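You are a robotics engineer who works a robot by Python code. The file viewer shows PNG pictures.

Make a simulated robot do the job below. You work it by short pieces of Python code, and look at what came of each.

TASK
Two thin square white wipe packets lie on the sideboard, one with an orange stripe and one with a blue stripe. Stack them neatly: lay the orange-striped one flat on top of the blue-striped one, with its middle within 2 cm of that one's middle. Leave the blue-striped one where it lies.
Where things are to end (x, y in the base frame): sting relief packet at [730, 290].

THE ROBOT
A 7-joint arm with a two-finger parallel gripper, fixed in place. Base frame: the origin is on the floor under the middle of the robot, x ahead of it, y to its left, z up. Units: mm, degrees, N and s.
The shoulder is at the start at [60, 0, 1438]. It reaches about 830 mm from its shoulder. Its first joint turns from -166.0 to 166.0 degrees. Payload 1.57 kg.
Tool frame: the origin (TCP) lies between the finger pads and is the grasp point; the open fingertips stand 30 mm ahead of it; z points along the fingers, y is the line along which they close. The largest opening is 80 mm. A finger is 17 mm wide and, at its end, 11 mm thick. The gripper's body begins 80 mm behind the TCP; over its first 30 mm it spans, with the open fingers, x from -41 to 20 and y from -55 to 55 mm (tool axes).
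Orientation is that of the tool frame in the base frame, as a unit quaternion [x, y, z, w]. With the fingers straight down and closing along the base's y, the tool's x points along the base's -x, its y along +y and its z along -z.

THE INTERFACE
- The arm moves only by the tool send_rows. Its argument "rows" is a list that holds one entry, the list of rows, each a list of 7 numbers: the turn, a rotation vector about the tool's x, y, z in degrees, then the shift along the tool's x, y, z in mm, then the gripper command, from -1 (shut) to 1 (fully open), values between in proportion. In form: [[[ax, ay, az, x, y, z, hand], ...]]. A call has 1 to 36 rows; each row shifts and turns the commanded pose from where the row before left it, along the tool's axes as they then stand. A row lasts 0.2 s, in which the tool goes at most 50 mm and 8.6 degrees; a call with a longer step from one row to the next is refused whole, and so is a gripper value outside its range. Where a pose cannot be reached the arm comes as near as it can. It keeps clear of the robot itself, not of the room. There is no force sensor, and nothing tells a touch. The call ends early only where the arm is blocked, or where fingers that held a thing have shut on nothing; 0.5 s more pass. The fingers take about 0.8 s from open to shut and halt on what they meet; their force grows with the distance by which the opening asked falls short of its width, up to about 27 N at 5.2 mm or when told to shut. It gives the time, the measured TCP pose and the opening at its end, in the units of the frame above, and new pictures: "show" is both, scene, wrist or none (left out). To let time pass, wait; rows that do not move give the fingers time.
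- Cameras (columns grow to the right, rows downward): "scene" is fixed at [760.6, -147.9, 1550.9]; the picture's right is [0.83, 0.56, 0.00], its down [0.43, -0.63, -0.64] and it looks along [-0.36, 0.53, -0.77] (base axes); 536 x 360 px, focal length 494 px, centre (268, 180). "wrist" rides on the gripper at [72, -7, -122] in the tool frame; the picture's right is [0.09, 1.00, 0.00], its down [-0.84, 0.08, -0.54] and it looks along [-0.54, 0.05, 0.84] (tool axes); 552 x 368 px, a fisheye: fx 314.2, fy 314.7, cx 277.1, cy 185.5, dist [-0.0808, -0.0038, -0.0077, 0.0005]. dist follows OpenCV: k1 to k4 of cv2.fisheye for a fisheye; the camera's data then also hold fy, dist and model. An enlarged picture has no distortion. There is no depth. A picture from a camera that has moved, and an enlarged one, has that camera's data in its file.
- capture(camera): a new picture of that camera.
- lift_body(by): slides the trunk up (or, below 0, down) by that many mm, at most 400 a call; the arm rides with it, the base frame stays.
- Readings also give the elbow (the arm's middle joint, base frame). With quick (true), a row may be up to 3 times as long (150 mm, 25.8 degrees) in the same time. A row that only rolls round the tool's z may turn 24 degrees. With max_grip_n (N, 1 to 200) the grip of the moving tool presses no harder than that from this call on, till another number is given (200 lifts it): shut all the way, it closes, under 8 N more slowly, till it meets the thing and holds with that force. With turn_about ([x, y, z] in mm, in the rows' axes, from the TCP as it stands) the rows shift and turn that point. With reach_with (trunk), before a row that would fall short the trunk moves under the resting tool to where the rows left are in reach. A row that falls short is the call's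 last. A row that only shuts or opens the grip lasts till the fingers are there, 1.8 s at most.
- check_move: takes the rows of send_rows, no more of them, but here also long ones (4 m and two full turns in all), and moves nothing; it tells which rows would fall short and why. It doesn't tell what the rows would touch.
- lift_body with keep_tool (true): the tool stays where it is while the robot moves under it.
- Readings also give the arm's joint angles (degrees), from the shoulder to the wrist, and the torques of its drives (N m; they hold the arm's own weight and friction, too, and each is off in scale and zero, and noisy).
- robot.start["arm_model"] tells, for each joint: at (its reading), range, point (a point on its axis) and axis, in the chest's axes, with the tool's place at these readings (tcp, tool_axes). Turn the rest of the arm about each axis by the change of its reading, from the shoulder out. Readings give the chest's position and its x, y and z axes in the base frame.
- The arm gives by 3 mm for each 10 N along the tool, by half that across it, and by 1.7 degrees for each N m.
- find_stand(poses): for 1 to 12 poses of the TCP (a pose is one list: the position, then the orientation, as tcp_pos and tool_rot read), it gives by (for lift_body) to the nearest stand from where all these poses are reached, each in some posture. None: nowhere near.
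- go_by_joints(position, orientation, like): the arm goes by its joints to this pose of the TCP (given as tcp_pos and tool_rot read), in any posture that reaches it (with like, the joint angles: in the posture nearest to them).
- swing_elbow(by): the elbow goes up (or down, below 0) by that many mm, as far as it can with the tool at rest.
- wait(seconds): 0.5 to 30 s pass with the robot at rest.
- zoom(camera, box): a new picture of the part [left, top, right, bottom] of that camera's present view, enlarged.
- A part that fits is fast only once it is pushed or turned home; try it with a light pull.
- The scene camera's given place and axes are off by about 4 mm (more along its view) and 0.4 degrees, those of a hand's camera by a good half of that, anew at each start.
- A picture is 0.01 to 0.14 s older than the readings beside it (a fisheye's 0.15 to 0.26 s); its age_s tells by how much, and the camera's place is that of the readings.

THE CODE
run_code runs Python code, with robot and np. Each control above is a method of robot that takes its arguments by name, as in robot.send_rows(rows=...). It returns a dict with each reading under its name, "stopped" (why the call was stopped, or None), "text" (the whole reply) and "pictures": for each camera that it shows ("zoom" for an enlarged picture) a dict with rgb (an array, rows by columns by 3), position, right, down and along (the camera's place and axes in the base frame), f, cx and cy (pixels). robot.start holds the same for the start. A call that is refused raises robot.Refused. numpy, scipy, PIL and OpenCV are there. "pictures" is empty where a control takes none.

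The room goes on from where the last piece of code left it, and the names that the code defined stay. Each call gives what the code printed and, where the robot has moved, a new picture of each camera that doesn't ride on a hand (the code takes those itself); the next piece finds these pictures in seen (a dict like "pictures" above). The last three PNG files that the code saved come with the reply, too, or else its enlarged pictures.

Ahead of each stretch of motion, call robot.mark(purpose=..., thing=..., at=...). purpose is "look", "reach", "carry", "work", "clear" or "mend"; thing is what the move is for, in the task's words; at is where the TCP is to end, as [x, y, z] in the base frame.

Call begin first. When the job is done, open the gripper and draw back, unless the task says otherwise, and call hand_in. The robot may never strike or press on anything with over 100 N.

Request:
begin()

```text
The code runs in /workdir/runs/start0.
clock: 0.0
tcp_pos: [426.1, -48.7, 1018.8]
tool_rot: [0.0, 1.0, 0.0, 0.001]
grip_width: 79.8
joint angles: [5.2, 10.4, 2.8, 104.0, -0.5, -114.3, -8.1]
joint torques: [0.47, 6.97, -0.39, 4.5, -0.03, -0.02, -0.04]
elbow: [142.1, -7.3, 1149.3]
trunk travel left (down, up): [-813.0, 177.0]
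chest position: [0.6, -0.6, 1438.0]
chest axes: [[1.0, 0.0, 0.0], [0.0, 1.0, 0.0], [0.0, 0.0, 1.0]]
at 0 s; pictures: scene
```

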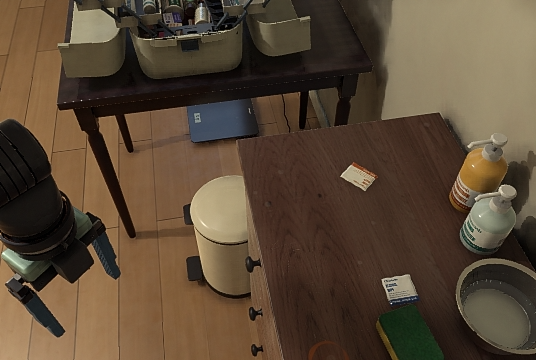

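```python
print({k:v for k,v in robot.start.items() if k not in('pictures','text')})
from PIL import Image
p=robot.start['pictures']
print(p.keys())
for k,v in p.items(): print(k,{a:b for a,b in v.items() if a!='rgb'})
z1=robot.zoom(camera='scene',box=[315,145,405,205])
z2=robot.zoom(camera='scene',box=[355,260,445,320])
w=robot.capture(camera='wrist')
Image.fromarray(z1['pictures']['zoom']['rgb']).save('z1.png')
Image.fromarray(z2['pictures']['zoom']['rgb']).save('z2.png')
Image.fromarray(w['pictures']['wrist']['rgb']).save('w.png')
for z in (z1,z2): print({a:b for a,b in z['pictures']['zoom'].items() if a!='rgb'}, z['pictures']['zoom']['rgb'].shape)
print({a:b for a,b in w['pictures']['wrist'].items() if a!='rgb'})
```

```text
{'stopped': None, 'clock': 0.0, 'tcp_pos': [426.1, -48.7, 1018.8], 'tool_rot': [0.0, 1.0, 0.0, 0.001], 'grip_width': 79.8, 'joint angles': [5.2, 10.4, 2.8, 104.0, -0.5, -114.3, -8.1], 'joint torques': [0.47, 6.97, -0.39, 4.5, -0.03, -0.02, -0.04], 'elbow': [142.1, -7.3, 1149.3], 'trunk travel left (down, up)': [-813.0, 177.0], 'chest position': [0.6, -0.6, 1438.0], 'chest axes': [[1.0, 0.0, 0.0], [0.0, 1.0, 0.0], [0.0, 0.0, 1.0]], 'arm_model': {'at': [5.15, 10.39, 2.78, 103.97, -0.55, -114.34, -8.12], 'range': [[-164.0, 164.0], [-66.0, 124.0], [-147.0, 147.0], [2.0, 147.0], [-164.0, 164.0], [-115.0, 115.0], [-172.0, 172.0]], 'point': [[60.0, 0.0, 90.0], [60.0, 0.0, 0.0], [76.2, -1.5, -88.5], [143.3, -9.0, -289.6], [242.3, -22.8, -277.6], [426.3, -49.1, -193.5], [426.3, -49.1, -263.5]], 'axis': [[0.0, 0.0, -1.0], [-0.0898, -0.996, 0.0], [0.1796, -0.0162, -0.9836], [-0.1373, -0.9905, -0.0088], [0.9019, -0.1286, 0.4122], [-0.1412, -0.99, 0.0], [0.0001, 0.0, -1.0]], 'slides': [False, False, False, False, False, False, False], 'tcp': [426.3, -49.1, -418.5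], 'tool_axes': [[-1.0, 0.0, -0.0001], [0.0, 1.0, 0.0], [0.0001, 0.0, -1.0]]}}
dict_keys(['scene', 'wrist'])
scene {'position': array([ 760.6, -147.9, 1550.9]), 'right': array([0.8255, 0.5645, 0.    ]), 'down': array([ 0.4322, -0.6321, -0.6432]), 'along': array([-0.3631,  0.5309, -0.7657]), 'f': 494.5, 'cx': 268.0, 'cy': 180.0, 'age_s': 0.116}
wrist {'position': array([ 353.9,  -57.1, 1141.3]), 'right': array([-9.150e-02,  9.958e-01,  5.000e-04]), 'down': array([0.8375, 0.0767, 0.5412]), 'along': array([ 0.5389,  0.0501, -0.8409]), 'f': 314.2, 'cx': 277.1, 'cy': 185.5, 'fy': 314.7, 'dist': array([-0.0808, -0.0038, -0.0077,  0.0005]), 'model': 'fisheye', 'age_s': 0.185}
{'position': array([ 760.6, -147.9, 1550.9]), 'right': array([0.8255, 0.5645, 0.    ]), 'down': array([ 0.4322, -0.6321, -0.6432]), 'along': array([-0.3631,  0.5309, -0.7657]), 'f': 2945.3, 'cx': -279.9, 'cy': 209.8, 'age_s': 0.116} (360, 536, 3)
{'position': array([ 760.6, -147.9, 1550.9]), 'right': array([0.8255, 0.5645, 0.    ]), 'down': array([ 0.4322, -0.6321, -0.6432]), 'along': array([-0.3631,  0.5309, -0.7657]), 'f': 2945.3, 'cx': -518.1, 'cy': -475.1, 'age_s': 0.116} (360, 536, 3)
{'position': array([ 353.9,  -57.1, 1141.3]), 'right': array([-9.150e-02,  9.958e-01,  5.000e-04]), 'down': array([0.8375, 0.0767, 0.5412]), 'along': array([ 0.5389,  0.0501, -0.8409]), 'f': 314.2, 'cx': 277.1, 'cy': 185.5, 'fy': 314.7, 'dist': array([-0.0808, -0.0038, -0.0077,  0.0005]), 'model': 'fisheye', 'age_s': 0.185}
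at 0 s; pictures: z1.png, z2.png, w.png
```

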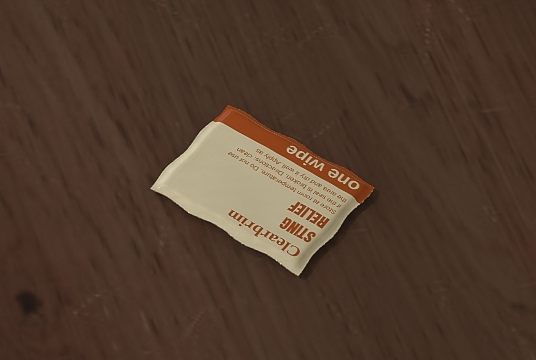

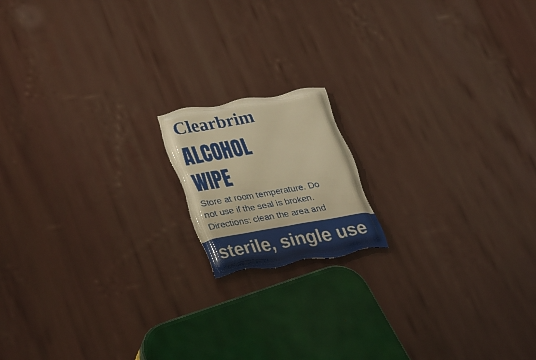

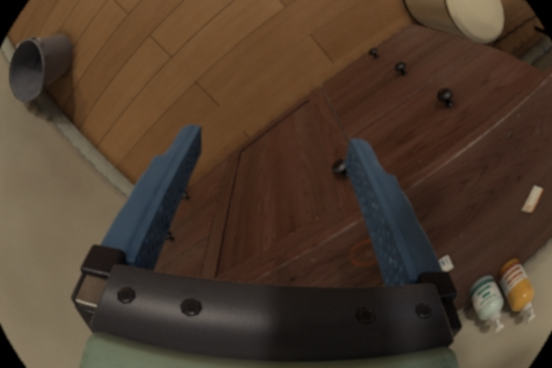

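```python
z3=robot.zoom(camera='wrist',box=[490,170,552,230])
z4=robot.zoom(camera='wrist',box=[410,230,490,290])
Image.fromarray(z3['pictures']['zoom']['rgb']).save('z3.png')
Image.fromarray(z4['pictures']['zoom']['rgb']).save('z4.png')
for z in (z3,z4): print({a:b for a,b in z['pictures']['zoom'].items() if a!='rgb'}, z['pictures']['zoom']['rgb'].shape)
def ray(c,u,v):
    d=np.array(c['along'])+np.array(c['right'])*(u-c['cx'])/c['f']+np.array(c['down'])*(v-c['cy'])/c.get('fy',c['f'])
    return np.array(c['position']),d/np.linalg.norm(d)
def onz(c,u,v,z):
    o,d=ray(c,u,v); return o+d*(z-o[2])/d[2]
Z1=z1['pictures']['zoom'];Z2=z2['pictures']['zoom']
oc=[(228,105),(375,187),(298,276),(150,189)]
bc=[(158,116),(325,88),(388,246),(215,278)]
for z in (800,850,880,900,920):
    O=np.array([onz(Z1,*p,z) for p in oc]);B=np.array([onz(Z2,*p,z) for p in bc])
    print(z,O.mean(0).round(1),B.mean(0).round(1),np.linalg.norm(O-np.roll(O,1,0),axis=1).round(1),np.linalg.norm(B-np.roll(B,1,0),axis=1).round(1))
s=robot.capture(camera='scene')['pictures']['scene']
Image.fromarray(s['rgb']).resize((1608,1080),Image.LANCZOS).save('s.png')
```

```text
{'position': array([ 353.9,  -57.1, 1141.3]), 'right': array([-9.150e-02,  9.958e-01,  5.000e-04]), 'down': array([0.8375, 0.0767, 0.5412]), 'along': array([ 0.5389,  0.0501, -0.8409]), 'f': 950.5, 'cx': -814.3, 'cy': 203.2, 'age_s': 0.185} (552, 552, 3)
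{'position': array([ 353.9,  -57.1, 1141.3]), 'right': array([-9.150e-02,  9.958e-01,  5.000e-04]), 'down': array([0.8375, 0.0767, 0.5412]), 'along': array([ 0.5389,  0.0501, -0.8409]), 'f': 1202.4, 'cx': -556.6, 'cy': -88.8, 'age_s': 0.185} (552, 552, 3)
800 [549.1 483.1 800. ] [722.9 299.5 800. ] [48.5 58.4 49.  58.4] [50.3 50.1 49.8 50.2]
850 [563.2 441.1 850. ] [725.4 269.7 850. ] [45.3 54.5 45.7 54.5] [47.  46.7 46.5 46.9]
880 [571.7 415.9 880. ] [726.9 251.8 880. ] [43.4 52.2 43.8 52.2] [45.  44.7 44.5 44.9]
900 [577.3 399.1 900. ] [727.9 239.9 900. ] [42.1 50.6 42.5 50.6] [43.6 43.4 43.2 43.5]
920 [582.9 382.3 920. ] [728.9 228.  920. ] [40.8 49.1 41.2 49. ] [42.3 42.1 41.8 42.2]
at 0 s; pictures: z3.png, z4.png, s.png
```

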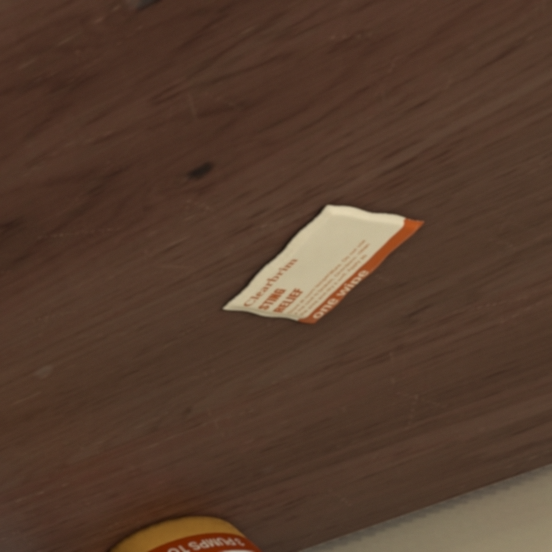

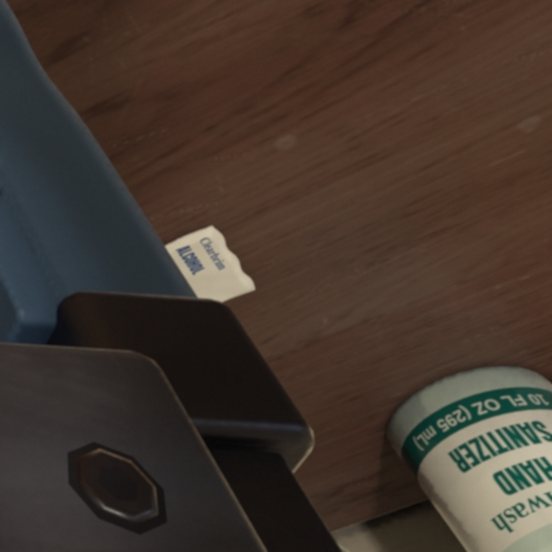

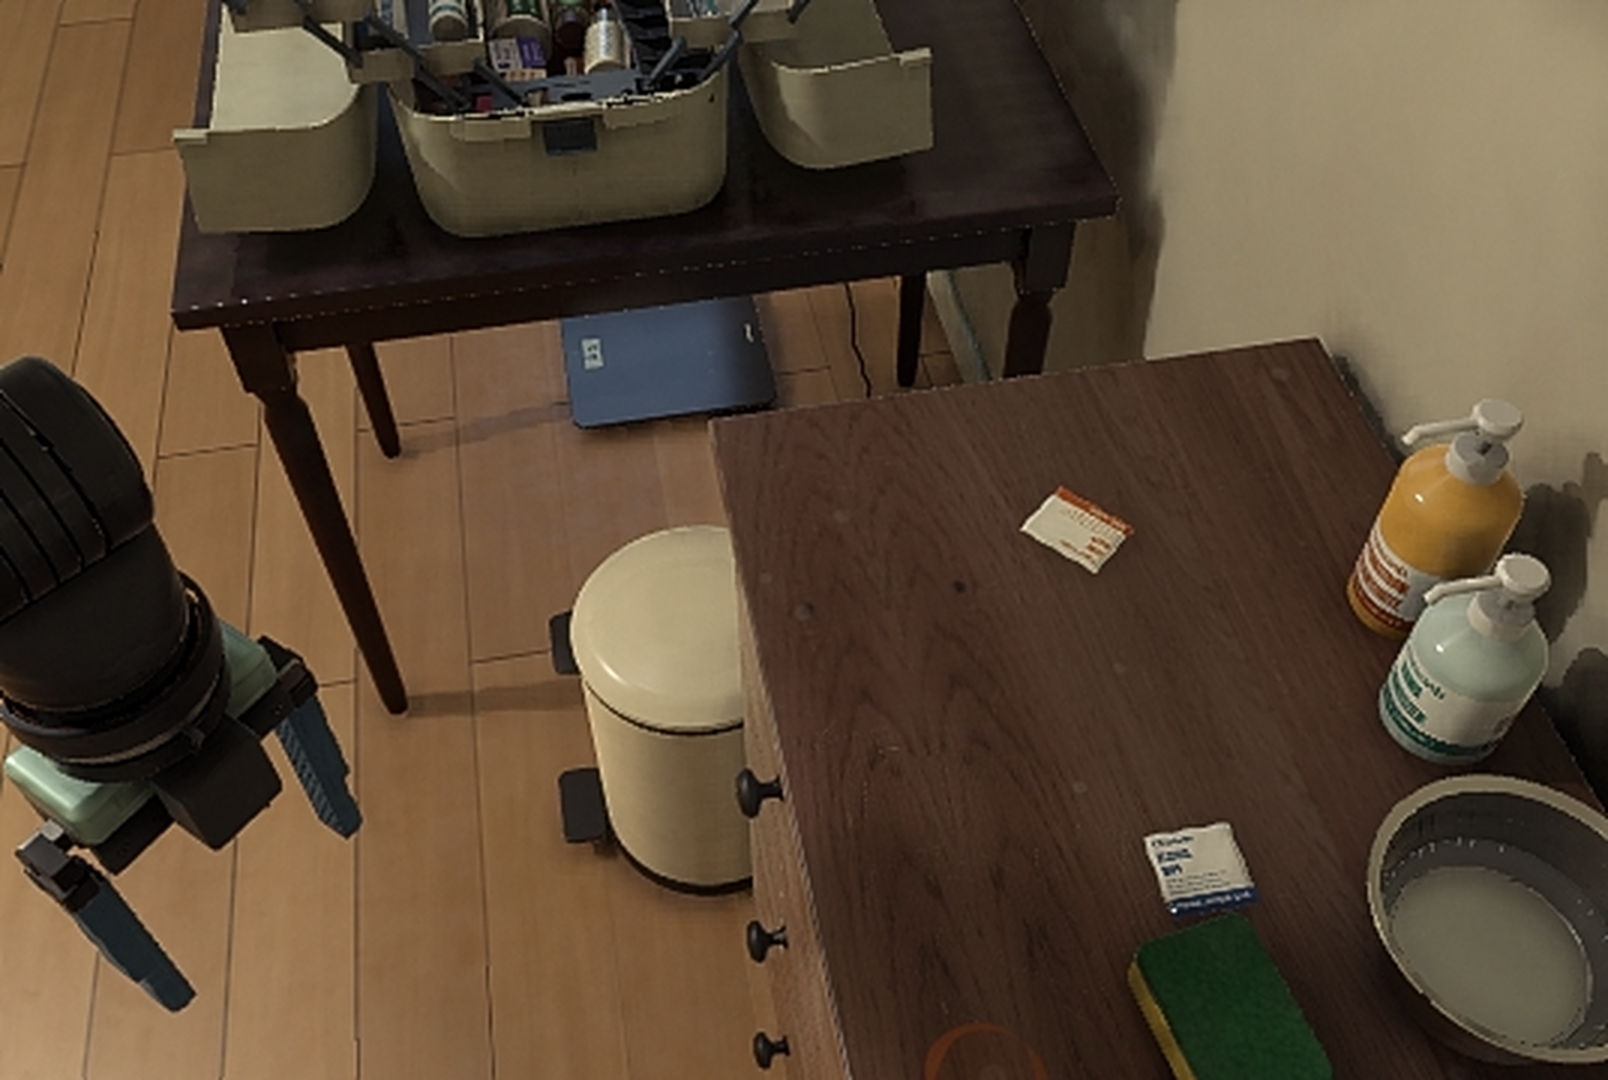

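```python
Z3=z3['pictures']['zoom'];Z4=z4['pictures']['zoom']
def tri(rs):
    A=np.zeros((3,3));b=np.zeros(3)
    for o,d in rs:
        M=np.eye(3)-np.outer(d,d);A+=M;b+=M@o
    p=np.linalg.solve(A,b)
    return p,[round(float(np.linalg.norm(np.cross(p-o,d))),1) for o,d in rs]
ow=[(424,221),(306,324),(222,308),(329,205)]
for a,b in zip(oc,ow): print(tri([ray(Z1,*a),ray(Z3,*b)]))
print(tri([ray(Z1,28,302),ray(Z3,201,171)]))
print(tri([ray(Z2,158,116),ray(Z4,213,225)]))
print(tri([ray(Z2,325,88),ray(Z4,256,289)]))
for z in(805,815,820):
    O=np.array([onz(Z1,*p,z) for p in oc]);B=np.array([onz(Z2,*p,z) for p in bc]);print(O.round(1),B.round(1))
print([onz(s,u/3,v/3,815).round() for u,v in [(710,420),(1318,338),(850,1078),(1440,740),(1390,610),(1500,1000)]])
print([onz(s,u/3,v/3,845).round() for u,v in [(1135,955),(1240,912),(1330,1075)]])
```

```text
(array([528.4553025 , 497.00720928, 806.58231713]), [6.3, 6.3])
(array([586.5652555 , 489.82720509, 807.04359885]), [7.7, 7.7])
(array([581.7669705 , 443.72993529, 806.30944914]), [6.3, 6.3])
(array([524.52164119, 449.39819326, 806.83687213]), [5.9, 5.9])
(array([514.64185908, 386.69335475, 805.02631798]), [6.0, 6.0])
(array([690.33723788, 289.96097019, 805.8468621 ]), [5.8, 5.8])
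(array([725.62305202, 324.6760607 , 805.93987195]), [5.9, 5.9])
[[523.5 505.5 805. ]
 [581.3 500.5 805. ]
 [577.6 452.  805. ]
 [519.9 457.5 805. ]] [[688.2 296.9 805. ]
 [723.5 331.9 805. ]
 [757.9 296.3 805. ]
 [722.8 260.9 805. ]]
[[526.7 496.8 815. ]
 [583.7 491.8 815. ]
 [580.  444.  815. ]
 [523.1 449.4 815. ]] [[689.2 291.  815. ]
 [724.  325.5 815. ]
 [757.9 290.4 815. ]
 [723.3 255.4 815. ]]
[[528.3 492.4 820. ]
 [584.9 487.5 820. ]
 [581.3 439.9 820. ]
 [524.7 445.3 820. ]] [[689.6 288.  820. ]
 [724.3 322.3 820. ]
 [758.  287.4 820. ]
 [723.6 252.7 820. ]]
[array([296., 415., 815.]), array([613., 734., 815.]), array([627.,  87., 815.]), array([803., 446., 815.]), array([745., 521., 815.]), array([881., 309., 815.])]
[array([717., 210., 845.]), array([751., 262., 845.]), array([821., 208., 845.])]
at 0 s; pictures: none, as the robot has not moved
```

```python
from scipy.spatial.transform import Rotation as Rot, Slerp
def ori(az,tilt):
    a=np.radians(az);t=np.radians(tilt)
    d=np.array([np.cos(a),np.sin(a),0]);y=np.array([-np.sin(a),np.cos(a),0])
    z=d*np.sin(t)+np.array([0,0,-np.cos(t)])
    return Rot.from_matrix(np.c_[np.cross(y,z),y,z])
def tcp_for(tip,az,tilt,loc=(8.5,0,30)):
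    return np.array(tip,float)-ori(az,tilt).apply(loc)
def pose(tip,az,tilt): return [*map(float,tcp_for(tip,az,tilt)),*map(float,ori(az,tilt).as_quat())]
for name,tip,az in [('A',(552,476,806),-4.5),('B',(552,476,806),85.5),('P',(724,295,810),45),('P24',(724,295,810),24),('P0',(724,295,810),-4.5)]:
    for t in (0,25,30,35,40,45,50):
        r=robot.find_stand(poses=[pose(tip,az,t)])
        print(name,t,r['text'][:120].replace('\n',' | '))
a=robot.zoom(camera='scene',box=[0,200,150,350]);Image.fromarray(a['pictures']['zoom']['rgb']).save('a.png')
b=robot.zoom(camera='scene',box=[295,255,455,360]);Image.fromarray(b['pictures']['zoom']['rgb']).save('b.png')
c=robot.zoom(camera='wrist',box=[130,95,420,285]);Image.fromarray(c['pictures']['zoom']['rgb']).save('c.png')
```

```text
A 0 by: None
A 25 by: None
A 30 by: None
A 35 by: None
A 40 by: None
A 45 by: None
A 50 by: None
B 0 by: None
B 25 by: None
B 30 by: None
B 35 by: None
B 40 by: None
B 45 by: -400.0
B 50 by: -400.0
P 0 by: None
P 25 by: None
P 30 by: None
P 35 by: None
P 40 by: None
P 45 by: -400.0
P 50 by: -400.0
P24 0 by: None
P24 25 by: None
P24 30 by: None
P24 35 by: None
P24 40 by: -400.0
P24 45 by: -400.0
P24 50 by: -400.0
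P0 0 by: None
P0 25 by: None
P0 30 by: None
P0 35 by: None
P0 40 by: None
P0 45 by: None
P0 50 by: -400.0
at 0 s; pictures: scene, a.png, b.png, c.png
```

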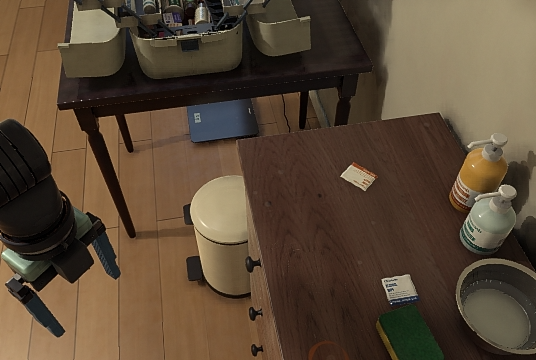

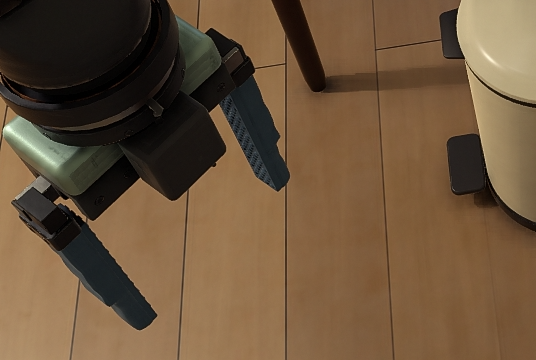

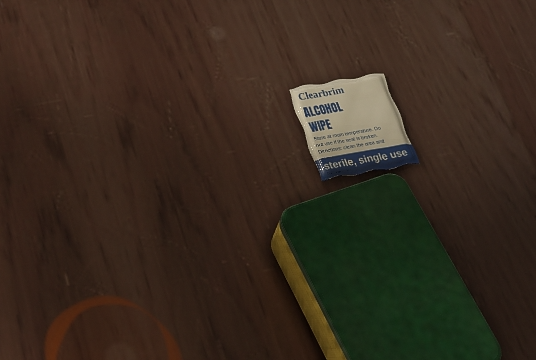

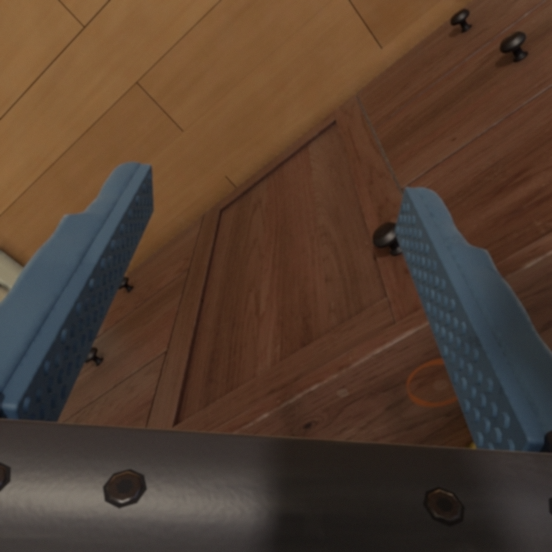

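```python
import cv2
from PIL import ImageDraw
def proj(c,P):
    d=np.array(P,float)-c['position'];x,y,z=d@c['right'],d@c['down'],d@c['along']
    if c.get('model')=='fisheye':
        r=np.hypot(x,y);th=np.arctan2(r,z);k=c['dist'];td=th*(1+k[0]*th**2+k[1]*th**4+k[2]*th**6+k[3]*th**8)
        return np.array([c['cx']+c['f']*td*x/r,c['cy']+c['fy']*td*y/r])
    return np.array([c['cx']+c['f']*x/z,c['cy']+c['f']*y/z])
P0=np.array(robot.start['tcp_pos']);R0=Rot.from_quat(robot.start['tool_rot'])
ims=[];fz=[]
for cam,box in [('wrist',[160,110,220,170]),('wrist',[335,125,395,185]),('scene',[80,235,140,295]),('scene',[20,290,80,350])]:
    c=robot.zoom(camera=cam,box=box)['pictures']['zoom'];fz.append(c)
    im=Image.fromarray(np.clip(c['rgb']*(1.0 if cam=='wrist' else 1.8),0,255).astype('uint8'));d=ImageDraw.Draw(im)
    for sx in(-8.5,8.5):
        for sy in(-39.9,39.9,-50.9,50.9):
            u,v=proj(c,P0+R0.apply([sx,sy,30]));d.ellipse([u-2,v-2,u+2,v+2],outline='red' if sx>0 else 'yellow')
    ims.append(np.array(im))
Image.fromarray(np.hstack(ims[:2])).save('a.png');Image.fromarray(np.hstack(ims[2:])).save('b.png')
def rel(Pa,Ra,Pb,Rb,h):
    return [*map(float,(Ra.inv()*Rb).as_rotvec(degrees=True)),*map(float,Ra.inv().apply(np.array(Pb)-Pa)),float(h)]
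for name,tip,az in [('A',(552,476,806),-4.5),('B',(552,476,806),85.5),('P',(724,295,810),45)]:
    for t in (30,35,38,41,45,50):
        r=robot.check_move(rows=[[rel(P0,R0,tcp_for(np.array(tip)+[0,0,400],az,t),ori(az,t),1)]])
        print(name,t,r['text'][:260].replace('\n',' | '))
```

```text
A 30 would fall short: row 1 (row 1: the arm is stretched; short by 10.0 mm and 0.0 degrees; no clear posture reaches the last pose from here; it does with the tool turned by [26.0, -2.0, 15.0] degrees about the base axes; with reach_with the robot looks for a plac
A 35 every row is in reach
A 38 every row is in reach
A 41 every row is in reach
A 45 every row is in reach
A 50 every row is in reach
B 30 every row is in reach
B 35 every row is in reach
B 38 every row is in reach
B 41 every row is in reach
B 45 every row is in reach
B 50 every row is in reach
P 30 would fall short: row 1 (row 1: the arm is stretched; short by 21.0 mm and 2.0 degrees; no clear posture reaches the last pose from here; it does with the tool turned by [21.0, -21.0, 0.0] degrees about the base axes; with reach_with the robot looks for a plac
P 35 every row is in reach
P 38 every row is in reach
P 41 every row is in reach
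P 45 every row is in reach
P 50 every row is in reach
at 0 s; pictures: scene, a.png, b.png
```

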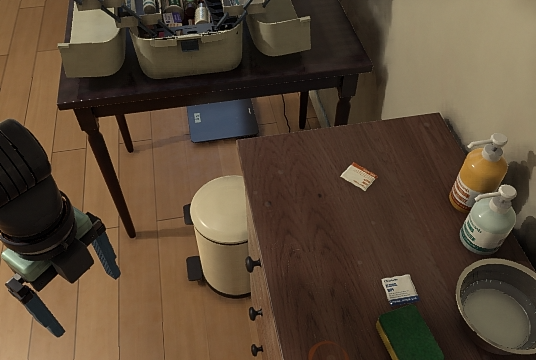

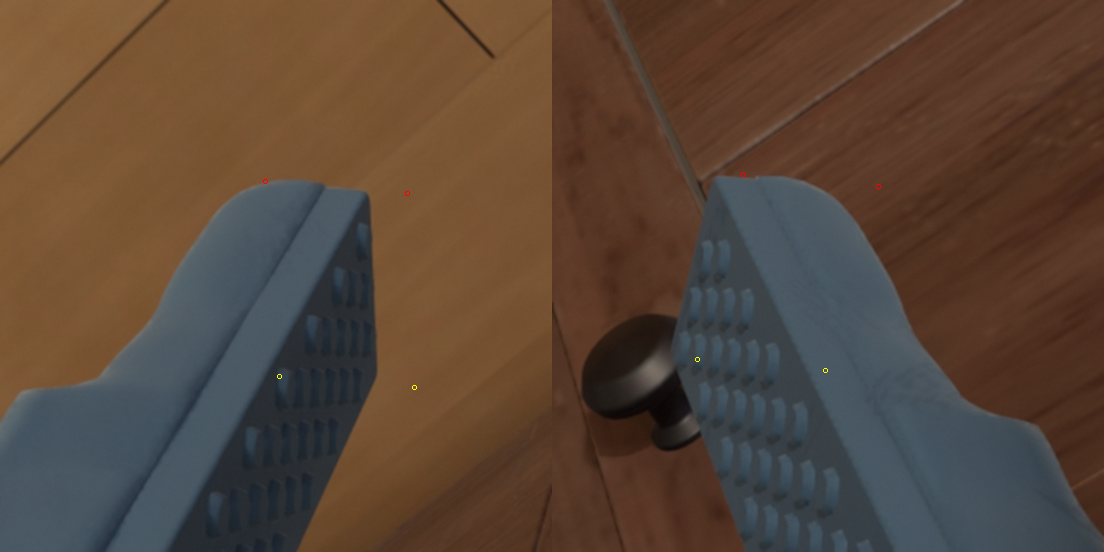

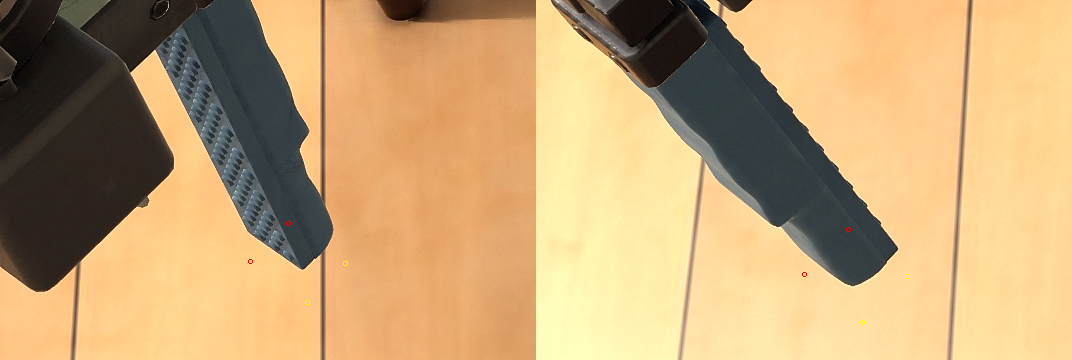

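```python
cmdP=P0.copy();cmdR=R0;cmdH=1.0
def path(Pb,Rb,hb,n,Pa=None,Ra=None,ha=None):
    Pa=cmdP if Pa is None else Pa;Ra=cmdR if Ra is None else Ra;ha=cmdH if ha is None else ha
    sl=Slerp([0,1],Rot.concatenate([Ra,Rb]));out=[]
    for i in range(1,n+1):
        s=min(1,0.5-0.5*np.cos(np.pi*i/n))
        out.append((Pa+(np.array(Pb)-Pa)*s,sl(s),ha+(hb-ha)*s))
    return out
def torows(ps):
    rows=[];P,R=cmdP,cmdR
    for p,r,h in ps: rows.append(rel(P,R,p,r,h));P,R=p,r
    return rows
def tipof(r,loc=(8.5,0,30)): return np.array(r['tcp_pos'])+Rot.from_quat(r['tool_rot']).apply(loc)
def rep(r):
    print({k:r.get(k) for k in('stopped','clock','tcp_pos','tool_rot','grip_width','joint angles','joint torques','elbow','chest position')})
    print('err',(np.array(r['tcp_pos'])-cmdP).round(2),(cmdR.inv()*Rot.from_quat(r['tool_rot'])).as_rotvec(degrees=True).round(2),'tip',tipof(r).round(2))
def go(ps,**k):
    global cmdP,cmdR,cmdH
    r=robot.send_rows(rows=[torows(ps)],**k);cmdP,cmdR,cmdH=ps[-1];rep(r);return r
T=42
M=np.array([505,365,955.]);ps=path(M,ori(-4.5,T),0.7,15)
print(np.abs(np.array(torows(ps))).max(0))
ck=robot.check_move(rows=[torows(ps)])['text'];print(ck)
if 'every row' in ck:
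    robot.mark(purpose='reach',thing='orange-striped wipe packet',at=[float(x) for x in tcp_for((552,476,806),-4.5,T)])
    r=go(ps,show='wrist');rM=r
    Image.fromarray(r['pictures']['wrist']['rgb']).save('w.png')
```

```text
[ 0.17282872  4.3759257   0.44889197  5.5757488  43.55278248  8.18991208
  0.99672214]
every row is in reach
{'stopped': None, 'clock': 3.5, 'tcp_pos': [505.8, 365.1, 954.5], 'tool_rot': [0.036, 0.934, -0.015, 0.356], 'grip_width': 67.1, 'joint angles': [-40.6, 34.4, -23.8, 47.3, -27.7, -64.1, 76.0], 'joint torques': [0.3, 11.46, 0.47, 4.58, -0.47, 0.28, -0.08], 'elbow': [198.3, 133.7, 1206.6], 'chest position': [0.6, -0.7, 1438.0]}
err [ 0.8  0.1 -0.5] [ 0.08  0.27 -0.12] tip [519.38 363.97 926.45]
at 4 s; pictures: scene, w.png
```

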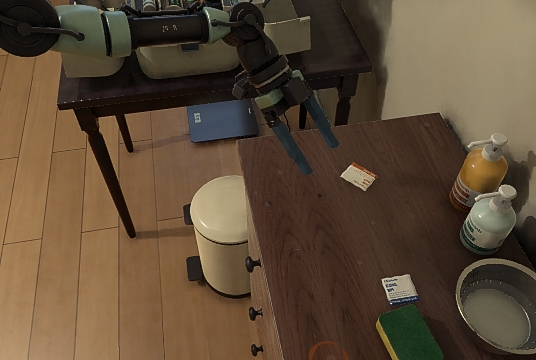

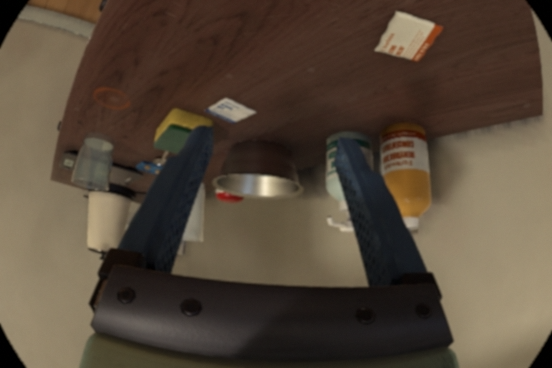

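```python
def zm(cam,box,name=None,gain=1):
    c=robot.zoom(camera=cam,box=[float(b) for b in box])['pictures']['zoom']
    if name: Image.fromarray(np.clip(c['rgb']*float(gain),0,255).astype('uint8')).save(name)
    return c
M1=zm('wrist',[365,0,450,85],'a.png');M2=zm('wrist',[170,70,262,162],'b.png');M3=zm('scene',[220,40,390,200],'c.png',1.8)
```

```text
at 4 s; pictures: a.png, b.png, c.png
```

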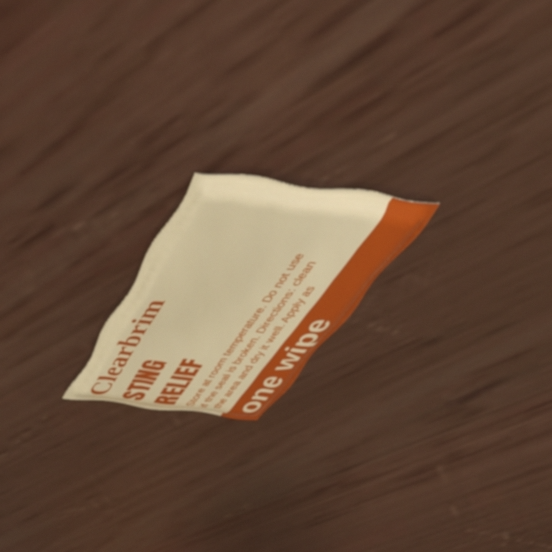

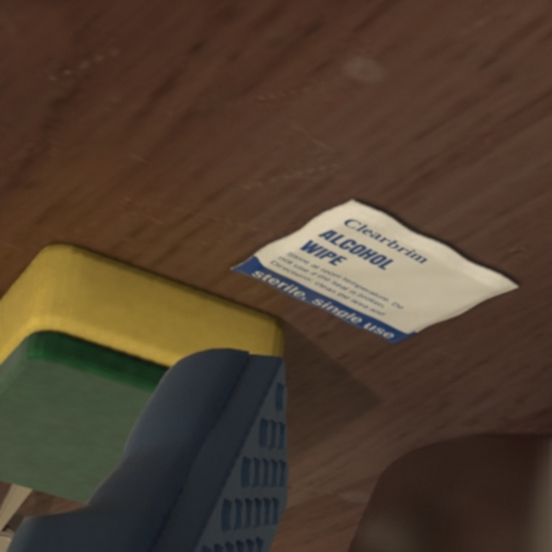

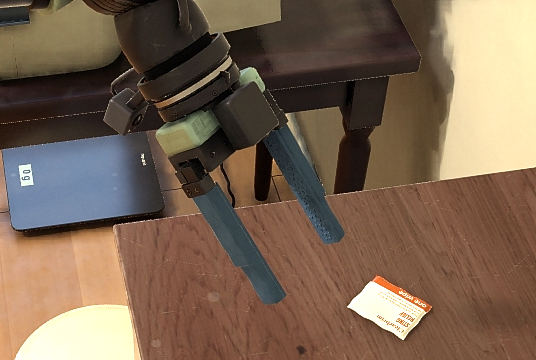

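```python
om=[(439,203),(257,420),(62,398),(196,172)]
bm=[(352,199),(519,286),(399,343),(231,269)]
for i in range(4): print(tri([ray(Z1,*oc[i]),ray(M1,*om[i])]),tri([ray(Z3,*ow[i]),ray(M1,*om[i])]))
for i in range(4): print(tri([ray(Z2,*bc[i]),ray(M2,*bm[i])]))
print('sponge base',onz(M2,70,244,806),onz(M2,275,316,806))
r=robot.lift_body(by=-400,keep_tool=True);rep(r);print(r['text'])
```

```text
(array([525.98793662, 494.94504459, 812.25334616]), [3.2, 3.2]) (array([533.84949985, 499.32046067, 799.350089  ]), [0.6, 0.6])
(array([582.74328756, 491.01828727, 810.7996914 ]), [3.4, 3.4]) (array([595.14783913, 495.76244702, 796.23637654]), [0.8, 0.8])
(array([578.66949755, 444.27494962, 810.46536405]), [2.7, 2.7]) (array([587.81024023, 445.64580881, 799.0296326 ]), [0.8, 0.8])
(array([521.88785494, 448.92615738, 811.94289609]), [2.4, 2.4]) (array([529.60489122, 451.51675669, 799.62695529]), [0.4, 0.4])
(array([687.60219212, 293.91857477, 806.77601278]), [1.9, 1.9])
(array([722.85360512, 328.25863639, 806.76588989]), [2.3, 2.3])
(array([757.25347106, 293.95749198, 805.894473  ]), [1.7, 1.7])
(array([722.14732796, 258.5524937 , 806.26837428]), [1.6, 1.6])
sponge base [712.85246581 221.25816215 806.        ] [743.5214421  263.10623962 806.        ]
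{'stopped': None, 'clock': 9.9, 'tcp_pos': [505.8, 365.4, 955.0], 'tool_rot': [0.035, 0.934, -0.012, 0.357], 'grip_width': 67.1, 'joint angles': [-42.0, 59.3, -14.5, 83.8, -23.8, -115.3, 41.1], 'joint torques': [0.5, 12.27, 0.33, 3.47, -0.39, 0.56, -0.01], 'elbow': [257.6, 185.9, 912.5], 'chest position': [0.3, -0.2, 1038.5]}
err [0.8 0.4 0. ] [-0.29  0.17 -0.1 ] tip [519.44 364.46 926.98]
clock: 9.9
tcp_pos: [505.8, 365.4, 955.0]
tool_rot: [0.035, 0.934, -0.012, 0.357]
grip_width: 67.1
joint angles: [-42.0, 59.3, -14.5, 83.8, -23.8, -115.3, 41.1]
joint torques: [0.5, 12.27, 0.33, 3.47, -0.39, 0.56, -0.01]
elbow: [257.6, 185.9, 912.5]
trunk travel left (down, up): [-413.0, 577.0]
chest position: [0.3, -0.2, 1038.5]
chest axes: [[1.0, 0.0, 0.0], [0.0, 1.0, 0.0], [0.0, 0.0, 1.0]]
at 10 s; pictures: scene
```

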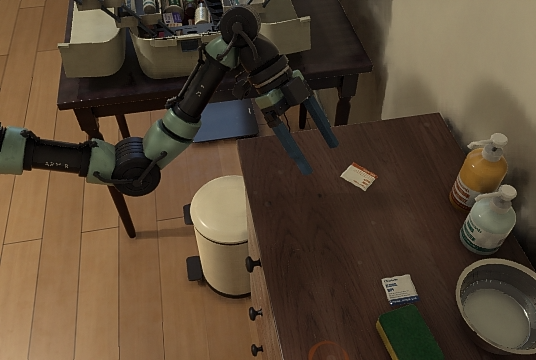

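```python
from scipy.optimize import least_squares
# obs: (kind, camdict, tool pose id, point name, uv)
poses={0:(P0,R0),1:(np.array(rM['tcp_pos']),Rot.from_quat(rM['tool_rot']))}
obs=[]
for i in range(4):
    obs+=[('s',Z1,0,f'o{i}',oc[i]),('w',Z3,0,f'o{i}',ow[i]),('w',M1,1,f'o{i}',om[i]),('s',Z2,0,f'b{i}',bc[i]),('w',M2,1,f'b{i}',bm[i])]
obs+=[('w',Z4,0,'b0',(213,225)),('w',Z4,0,'b1',(256,289)),('s',Z1,0,'k0',(28,302)),('w',Z3,0,'k0',(201,171)),('s',Z2,0,'k1',(28,16)),('w',Z4,0,'k1',(285,143)),('w',M2,1,'k1',(362,69))]
obs+=[('w',fz[0],0,(1,-1,79.8),(369,192)),('w',fz[0],0,(-1,-1,79.8),(377,378)),('w',fz[1],0,(1,1,79.8),(163,177)),('w',fz[1],0,(-1,1,79.8),(120,349)),
('s',fz[2],0,(1,1,79.8),(248,231)),('s',fz[2],0,(-1,1,79.8),(303,269)),('s',fz[3],0,(-1,-1,79.8),(362,249))]
def corr(c,x):
    A=np.c_[c['right'],c['down'],c['along']];B=A@Rot.from_rotvec(x[3:6],degrees=True).as_matrix()
    d=dict(c);d['position']=c['position']+A@x[:3];d['right'],d['down'],d['along']=B.T;return d
def BA(verbose=True):
    global XS,XW,PT,XF
    names=sorted({o[3] for o in obs if isinstance(o[3],str)});pid=sorted(poses)
    init=[]
    for n in names:
        o=[o for o in obs if o[3]==n][0];init+=list(onz(o[1],*o[4],805))
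    k=15+6*len(pid)
    def res(x):
        pts=dict(zip(names,x[k:].reshape(-1,3)));e=[]
        for kind,c,p,n,uv in obs:
            j=15+6*pid.index(p)
            cc=corr(c,x[:6]) if kind=='s' else corr(c,x[6:12]+(x[j:j+6] if isinstance(n,str) else 0))
            if isinstance(n,str): P=pts[n];sg=1.5
            else: P=poses[p][0]+poses[p][1].apply([n[0]*(8.5+x[12]),n[1]*(n[2]/2+x[13]),30+x[14]]);sg=3 if kind=='w' else 4
            e+=list((proj(cc,P)-uv)/sg)
        e+=list(x[:15]/np.array([3,3,5,.3,.3,.3,1.8,1.8,2.5,.2,.2,.2,.4,.5,.5]))
        e+=list(x[15:k]/np.tile([.4,.4,.4,.08,.08,.08],len(pid)))
        for pre in 'obk':
            zs=np.array([pts[n][2] for n in names if n[0]==pre]);e+=list((zs-zs.mean())/0.6)
        e.append((np.mean([pts[f'o{i}'][2]-pts[f'b{i}'][2] for i in range(4)]))/0.8)
        return np.array(e)
    s_=least_squares(res,np.r_[np.zeros(k),init]);x=s_.x
    sd=np.sqrt(np.diag(np.linalg.inv(s_.jac.T@s_.jac)))
    XS,XW,XF=x[:6],x[6:12],x[12:15];PT=dict(zip(names,x[k:].reshape(-1,3)))
    print('cost',s_.cost,len(s_.fun),XS.round(2),XW.round(2),XF.round(2));print(x[15:k].reshape(-1,6).round(2))
    for n,q in zip(names,sd[k:].reshape(-1,3)): print(n,PT[n].round(1),q.round(1))
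    for pre in 'ob':
        Q=np.array([PT[f'{pre}{i}'] for i in range(4)]);e1=Q[1]-Q[0]+Q[2]-Q[3];e2=Q[0]-Q[3]+Q[1]-Q[2]
        print(pre,Q.mean(0).round(1),np.degrees(np.arctan2(e1[1],e1[0])).round(1),np.degrees(np.arctan2(e2[1],e2[0])).round(1),np.linalg.norm(e1)/2,np.linalg.norm(e2)/2)
BA()
```

```text
cost 16.68649564828485 106 [ 0.21  1.2  -3.01 -0.41  0.23  0.08] [ 2.31  0.27 -1.25 -0.1   0.11 -0.08] [-0.37  0.69 -0.  ]
[[-0.02 -0.01 -0.02 -0.02  0.03 -0.02]
 [-0.06 -0.04 -0.04  0.02 -0.04 -0.  ]]
b0 [695.5 293.  801.2] [1.2 0.7 1.2]
b1 [731.2 328.1 801.2] [1.3 0.8 1.2]
b2 [765.8 293.1 801. ] [1.4 0.9 1.3]
b3 [730.3 257.  801.3] [1.3 0.8 1.2]
k0 [517.8 390.7 799.7] [1.2 1.1 1.3]
k1 [650.  302.4 799.6] [1.1 0.7 1.1]
o0 [531.8 500.9 801.9] [1.3 1.2 1.3]
o1 [590.3 495.8 801.1] [1.4 1.1 1.3]
o2 [585.7 447.8 801.6] [1.3 0.9 1.2]
o3 [527.8 453.4 801.9] [1.2 1.  1.3]
o [558.9 474.5 801.6] -5.3 84.8 58.470434341270625 47.90576783986362
b [730.7 292.8 801.2] 45.1 134.3 50.34991136228573 49.64813499789554
at 10 s; pictures: none, as the robot has not moved
```

```python
AZ=-5.3
ps=path(tcp_for((559,474.5,824),AZ,T),ori(AZ,T),0.6,8)
ck=robot.check_move(rows=[torows(ps+[(tcp_for((559,474.5,799),AZ,T),ori(AZ,T),0.6)])])['text'];print(ck)
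if 'every row' in ck:
    robot.mark(purpose='reach',thing='orange-striped wipe packet',at=[float(x) for x in tcp_for((559,474.5,800),AZ,T)])
    r=go(ps,show='wrist');r2=r;w=r['pictures']['wrist']
    Image.fromarray(w['rgb']).save('w.png')
    u,v=proj(corr(w,XW),[559,474.5,801]);G1=zm('wrist',[u-85,v-85,u+85,v+85],'a.png')
    G2=zm('scene',[315,135,405,195],'b.png',1.6)
    print([proj(corr(G1,XW),PT[f'o{i}']).round() for i in range(4)])
```

```text
every row is in reach
{'stopped': None, 'clock': 11.9, 'tcp_pos': [543.6, 476.5, 850.9], 'tool_rot': [0.041, 0.932, -0.018, 0.359], 'grip_width': 64.1, 'joint angles': [-52.0, 73.1, -14.2, 30.9, -23.7, -83.7, 62.2], 'joint torques': [0.79, 14.34, -0.12, 4.95, -0.49, 0.23, -0.07], 'elbow': [235.4, 241.6, 980.4], 'chest position': [0.3, -0.2, 1038.7]}
err [-1.7   0.73 -1.08] [ 0.06 -0.14 -0.29] tip [557.36 475.15 822.95]
[array([430., 240.]), array([372., 391.]), array([165., 373.]), array([145., 212.])]
at 12 s; pictures: scene, w.png, a.png, b.png
```

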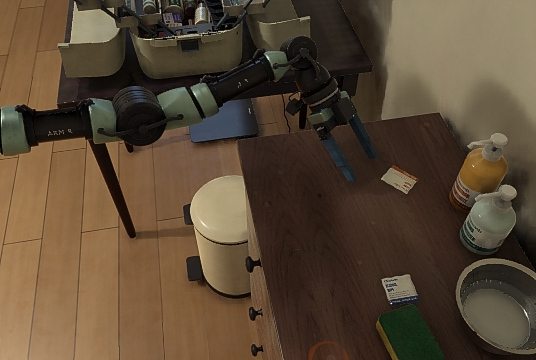

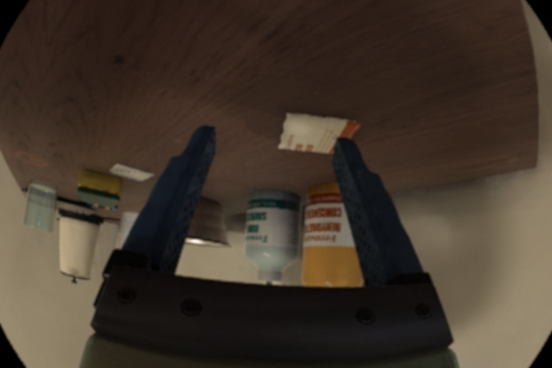

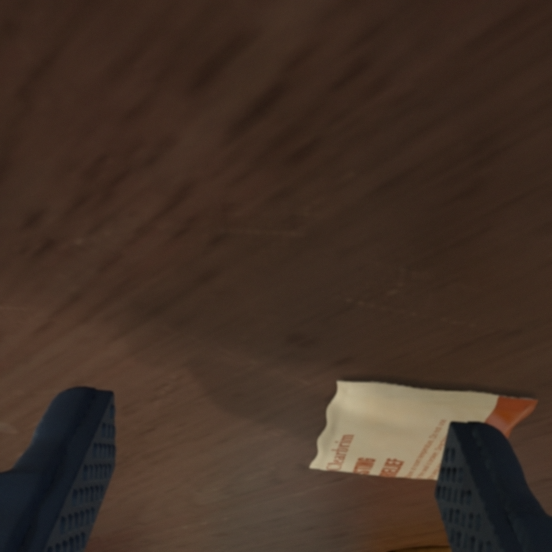

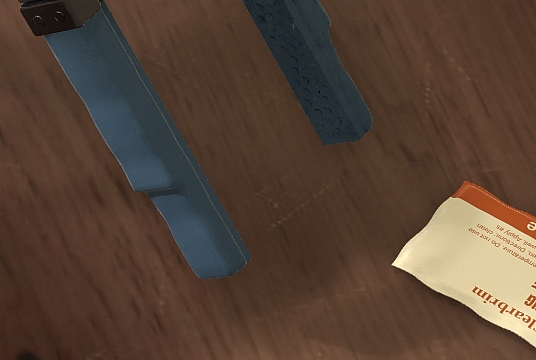

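```python
G3=zm('scene',[355,150,445,210],'a.png',1.4)
G4=zm('wrist',[268,85,372,189],'b.png',1.5)
G5=zm('scene',[355,260,445,320]);G6=zm('wrist',[100,140,165,205]);G7=zm('wrist',[90,30,150,90])
Image.fromarray(np.hstack([np.pad(G5['rgb'],((0,192),(0,16),(0,0))),G6['rgb'],G7['rgb']])).save('c.png')
```

```text
at 12 s; pictures: a.png, b.png, c.png
```

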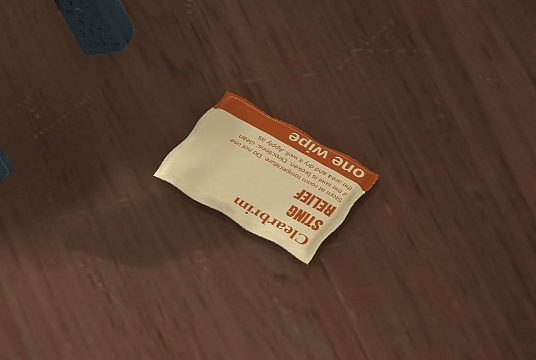

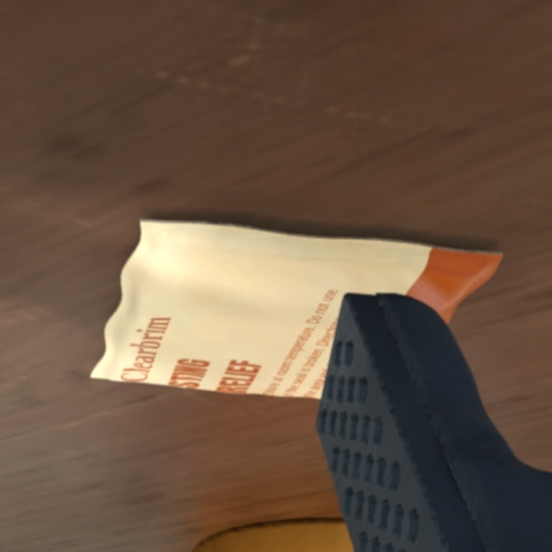

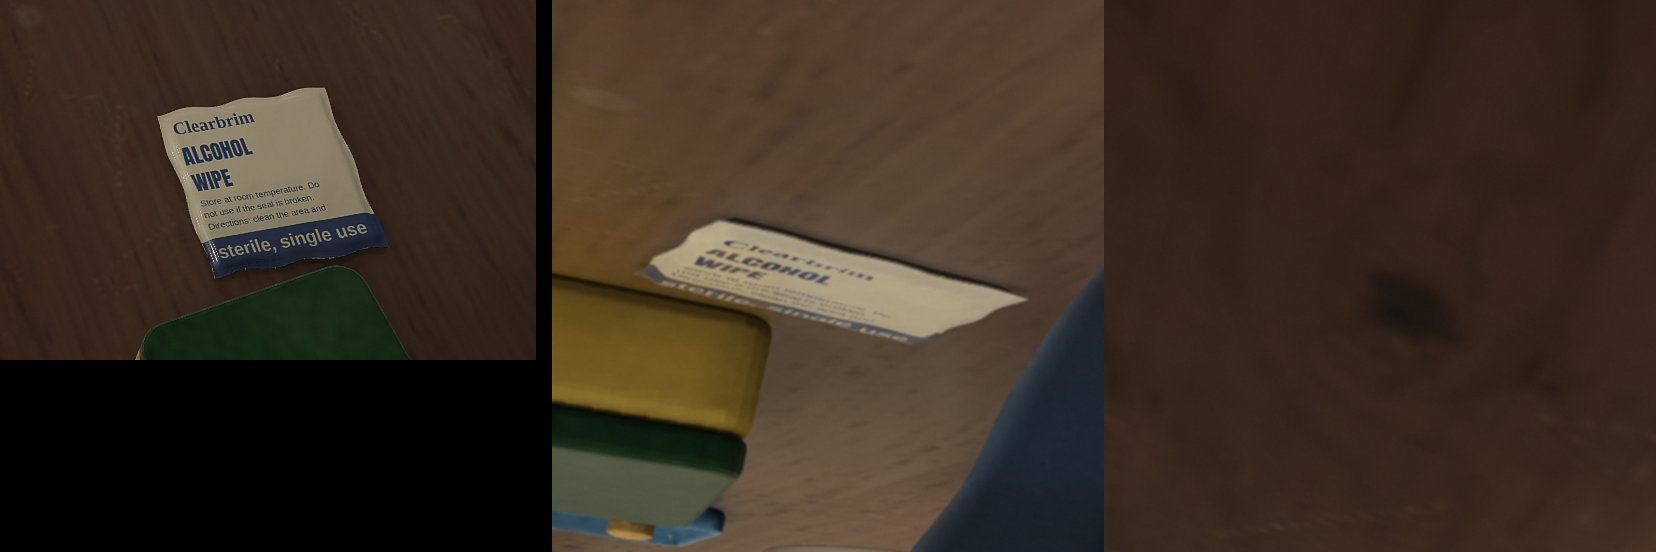

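```python
poses[2]=(np.array(r2['tcp_pos']),Rot.from_quat(r2['tool_rot']))
n3=[(228,92),(379,175),(307,264),(154,176)]
for i in range(4): obs.append(('s',G3,2,f'on{i}',n3[i]))
obs+=[('w',G4,2,'on0',(503,254)),('w',G4,2,'on2',(90,377)),('w',G4,2,'on3',(140,220)),
('w',G6,2,'b0',(722-552,219)),('w',G6,2,'b1',(1028-552,298)),('w',G6,2,'b3',(637-552,273)),('w',G7,2,'k0',(1407-1104,306)),
('w',G4,2,(1,1,64.1),(344,293)),('w',G4,2,(-1,1,64.1),(316,430)),('s',G2,2,(1,1,64.1),(323,144)),('s',G2,2,(-1,1,64.1),(359,141))]
BA()
Q=np.array([PT[f'on{i}'] for i in range(4)]);e1=Q[1]-Q[0]+Q[2]-Q[3];OC=Q.mean(0);AZn=np.degrees(np.arctan2(e1[1],e1[0]));print(OC,AZn)
for az in (AZn,AZn+5,AZn+90):
  for t in (42,45,48,51,55,60,65,70):
    p=tcp_for((OC[0],OC[1],800),az,t);R=ori(az,t);wr=p+R.apply([0,0,-225])-[60,0,1038.5]
    print(round(az),t,'wrist',np.linalg.norm(wr).round(),wr[2].round(),'cam z',(p+R.apply([72,-7,-122]))[2].round()-800,robot.check_move(rows=[torows([(p,R,0.6)])])['text'][:100])
```

```text
cost 137.65805715882792 146 [ 5.23  1.83 -2.96 -0.47 -0.07  0.51] [ 3.21  1.18 -3.81  0.04 -0.27 -0.02] [-0.21  1.52  0.27]
[[-0.2  -0.22 -0.03  0.03 -0.01 -0.11]
 [-0.41 -0.8   0.55  0.03  0.05 -0.21]
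 [ 0.79  1.3  -0.79 -0.08 -0.09  0.27]]
b0 [696.2 291.  799.5] [0.7 0.5 0.8]
b1 [732.  326.1 799.7] [0.8 0.5 0.8]
b2 [766.2 290.5 799.3] [0.8 0.7 0.9]
b3 [730.8 254.6 799.6] [0.8 0.6 0.8]
k0 [518.4 390.4 797.2] [0.7 0.4 0.6]
k1 [650.3 300.4 797.7] [0.7 0.5 0.7]
o0 [532.5 501.7 798.3] [0.8 0.7 0.8]
o1 [591.3 495.8 797.8] [0.8 0.7 0.8]
o2 [586.5 447.4 798.5] [0.8 0.6 0.8]
o3 [528.3 453.8 798.5] [0.7 0.6 0.8]
on0 [602.8 538.9 797.1] [0.9 0.6 0.7]
on1 [660.4 532.8 797.9] [0.9 1.1 0.9]
on2 [655.8 481.6 798.2] [0.9 0.5 0.7]
on3 [597.9 488.4 797.1] [0.8 0.5 0.7]
o [559.7 474.7 798.3] -6.0 84.7 58.78439774460066 48.347879481705874
b [731.3 290.5 799.5] 44.9 133.7 50.27808100639546 49.80594268443984
[629.23203061 510.44129136 797.59630229] -6.378857230214197
-6 42 wrist 668.0 -43.0 cam z 70.0 would fall short: row 1 (row 1: the arm is stretched; short by 73.0 mm and 1.0 degrees; no clear pos
-6 45 wrist 664.0 -52.0 cam z 63.0 would fall short: row 1 (row 1: the arm is stretched; short by 72.0 mm and 3.0 degrees; no clear pos
-6 48 wrist 660.0 -62.0 cam z 55.0 would fall short: row 1 (row 1: the arm is stretched; short by 70.0 mm and 5.0 degrees; no clear pos
-6 51 wrist 656.0 -71.0 cam z 46.0 would fall short: row 1 (row 1: the arm is stretched; short by 69.0 mm and 8.0 degrees; no clear pos
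-6 55 wrist 653.0 -85.0 cam z 35.0 would fall short: row 1 (row 1: the arm is stretched; short by 66.0 mm and 11.0 degrees; no clear po
-6 60 wrist 649.0 -104.0 cam z 21.0 would fall short: row 1 (row 1: the arm is stretched; short by 64.0 mm and 15.0 degrees; no clear po
-6 65 wrist 648.0 -123.0 cam z 7.0 would fall short: row 1 (row 1: the arm is stretched; short by 61.0 mm and 18.0 degrees; no clear po
-6 70 wrist 648.0 -143.0 cam z -8.0 would fall short: row 1 (row 1: the arm is stretched; short by 59.0 mm and 21.0 degrees; no clear po
-1 42 wrist 656.0 -43.0 cam z 70.0 would fall short: row 1 (row 1: the arm is stretched; short by 70.0 mm and 3.0 degrees; no clear pos
-1 45 wrist 651.0 -52.0 cam z 63.0 would fall short: row 1 (row 1: the arm is stretched; short by 69.0 mm and 4.0 degrees; no clear pos
-1 48 wrist 646.0 -62.0 cam z 55.0 would fall short: row 1 (row 1: the arm is stretched; short by 66.0 mm and 6.0 degrees; no clear pos
-1 51 wrist 642.0 -71.0 cam z 46.0 would fall short: row 1 (row 1: the arm is stretched; short by 65.0 mm and 8.0 degrees; no clear pos
-1 55 wrist 637.0 -85.0 cam z 35.0 would fall short: row 1 (row 1: the arm is stretched; short by 61.0 mm and 11.0 degrees; no clear po
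-1 60 wrist 633.0 -104.0 cam z 21.0 would fall short: row 1 (row 1: the arm is stretched; short by 53.0 mm and 12.0 degrees; no clear po
-1 65 wrist 631.0 -123.0 cam z 7.0 would fall short: row 1 (row 1: the arm is stretched; short by 51.0 mm and 16.0 degrees; no clear po
-1 70 wrist 631.0 -143.0 cam z -8.0 would fall short: row 1 (row 1: the arm is stretched; short by 45.0 mm and 16.0 degrees; no clear po
84 42 wrist 653.0 -43.0 cam z 70.0 would fall short: row 1 (row 1: the arm is stretched; short by 21.0 mm and 19.0 degrees; no clear po
84 45 wrist 647.0 -52.0 cam z 63.0 would fall short: row 1 (row 1: the arm is stretched; short by 17.0 mm and 16.0 degrees; no clear po
84 48 wrist 642.0 -62.0 cam z 55.0 would fall short: row 1 (row 1: the arm is stretched; short by 15.0 mm and 14.0 degrees; no clear po
84 51 wrist 638.0 -71.0 cam z 46.0 would fall short: row 1 (row 1: the arm is stretched; short by 13.0 mm and 12.0 degrees; no clear po
84 55 wrist 633.0 -85.0 cam z 35.0 would fall short: row 1 (row 1: the arm is stretched; short by 11.0 mm and 10.0 degrees; no clear po
84 60 wrist 629.0 -104.0 cam z 21.0 would fall short: row 1 (row 1: the arm is stretched; short by 9.0 mm and 8.0 degrees; no clear post
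84 65 wrist 626.0 -123.0 cam z 7.0 would fall short: row 1 (row 1: the arm is stretched; short by 8.0 mm and 7.0 degrees; no clear post
84 70 wrist 625.0 -143.0 cam z -8.0 would fall short: row 1 (row 1: the arm is stretched; short by 8.0 mm and 7.0 degrees; no clear post
at 12 s; pictures: scene
```

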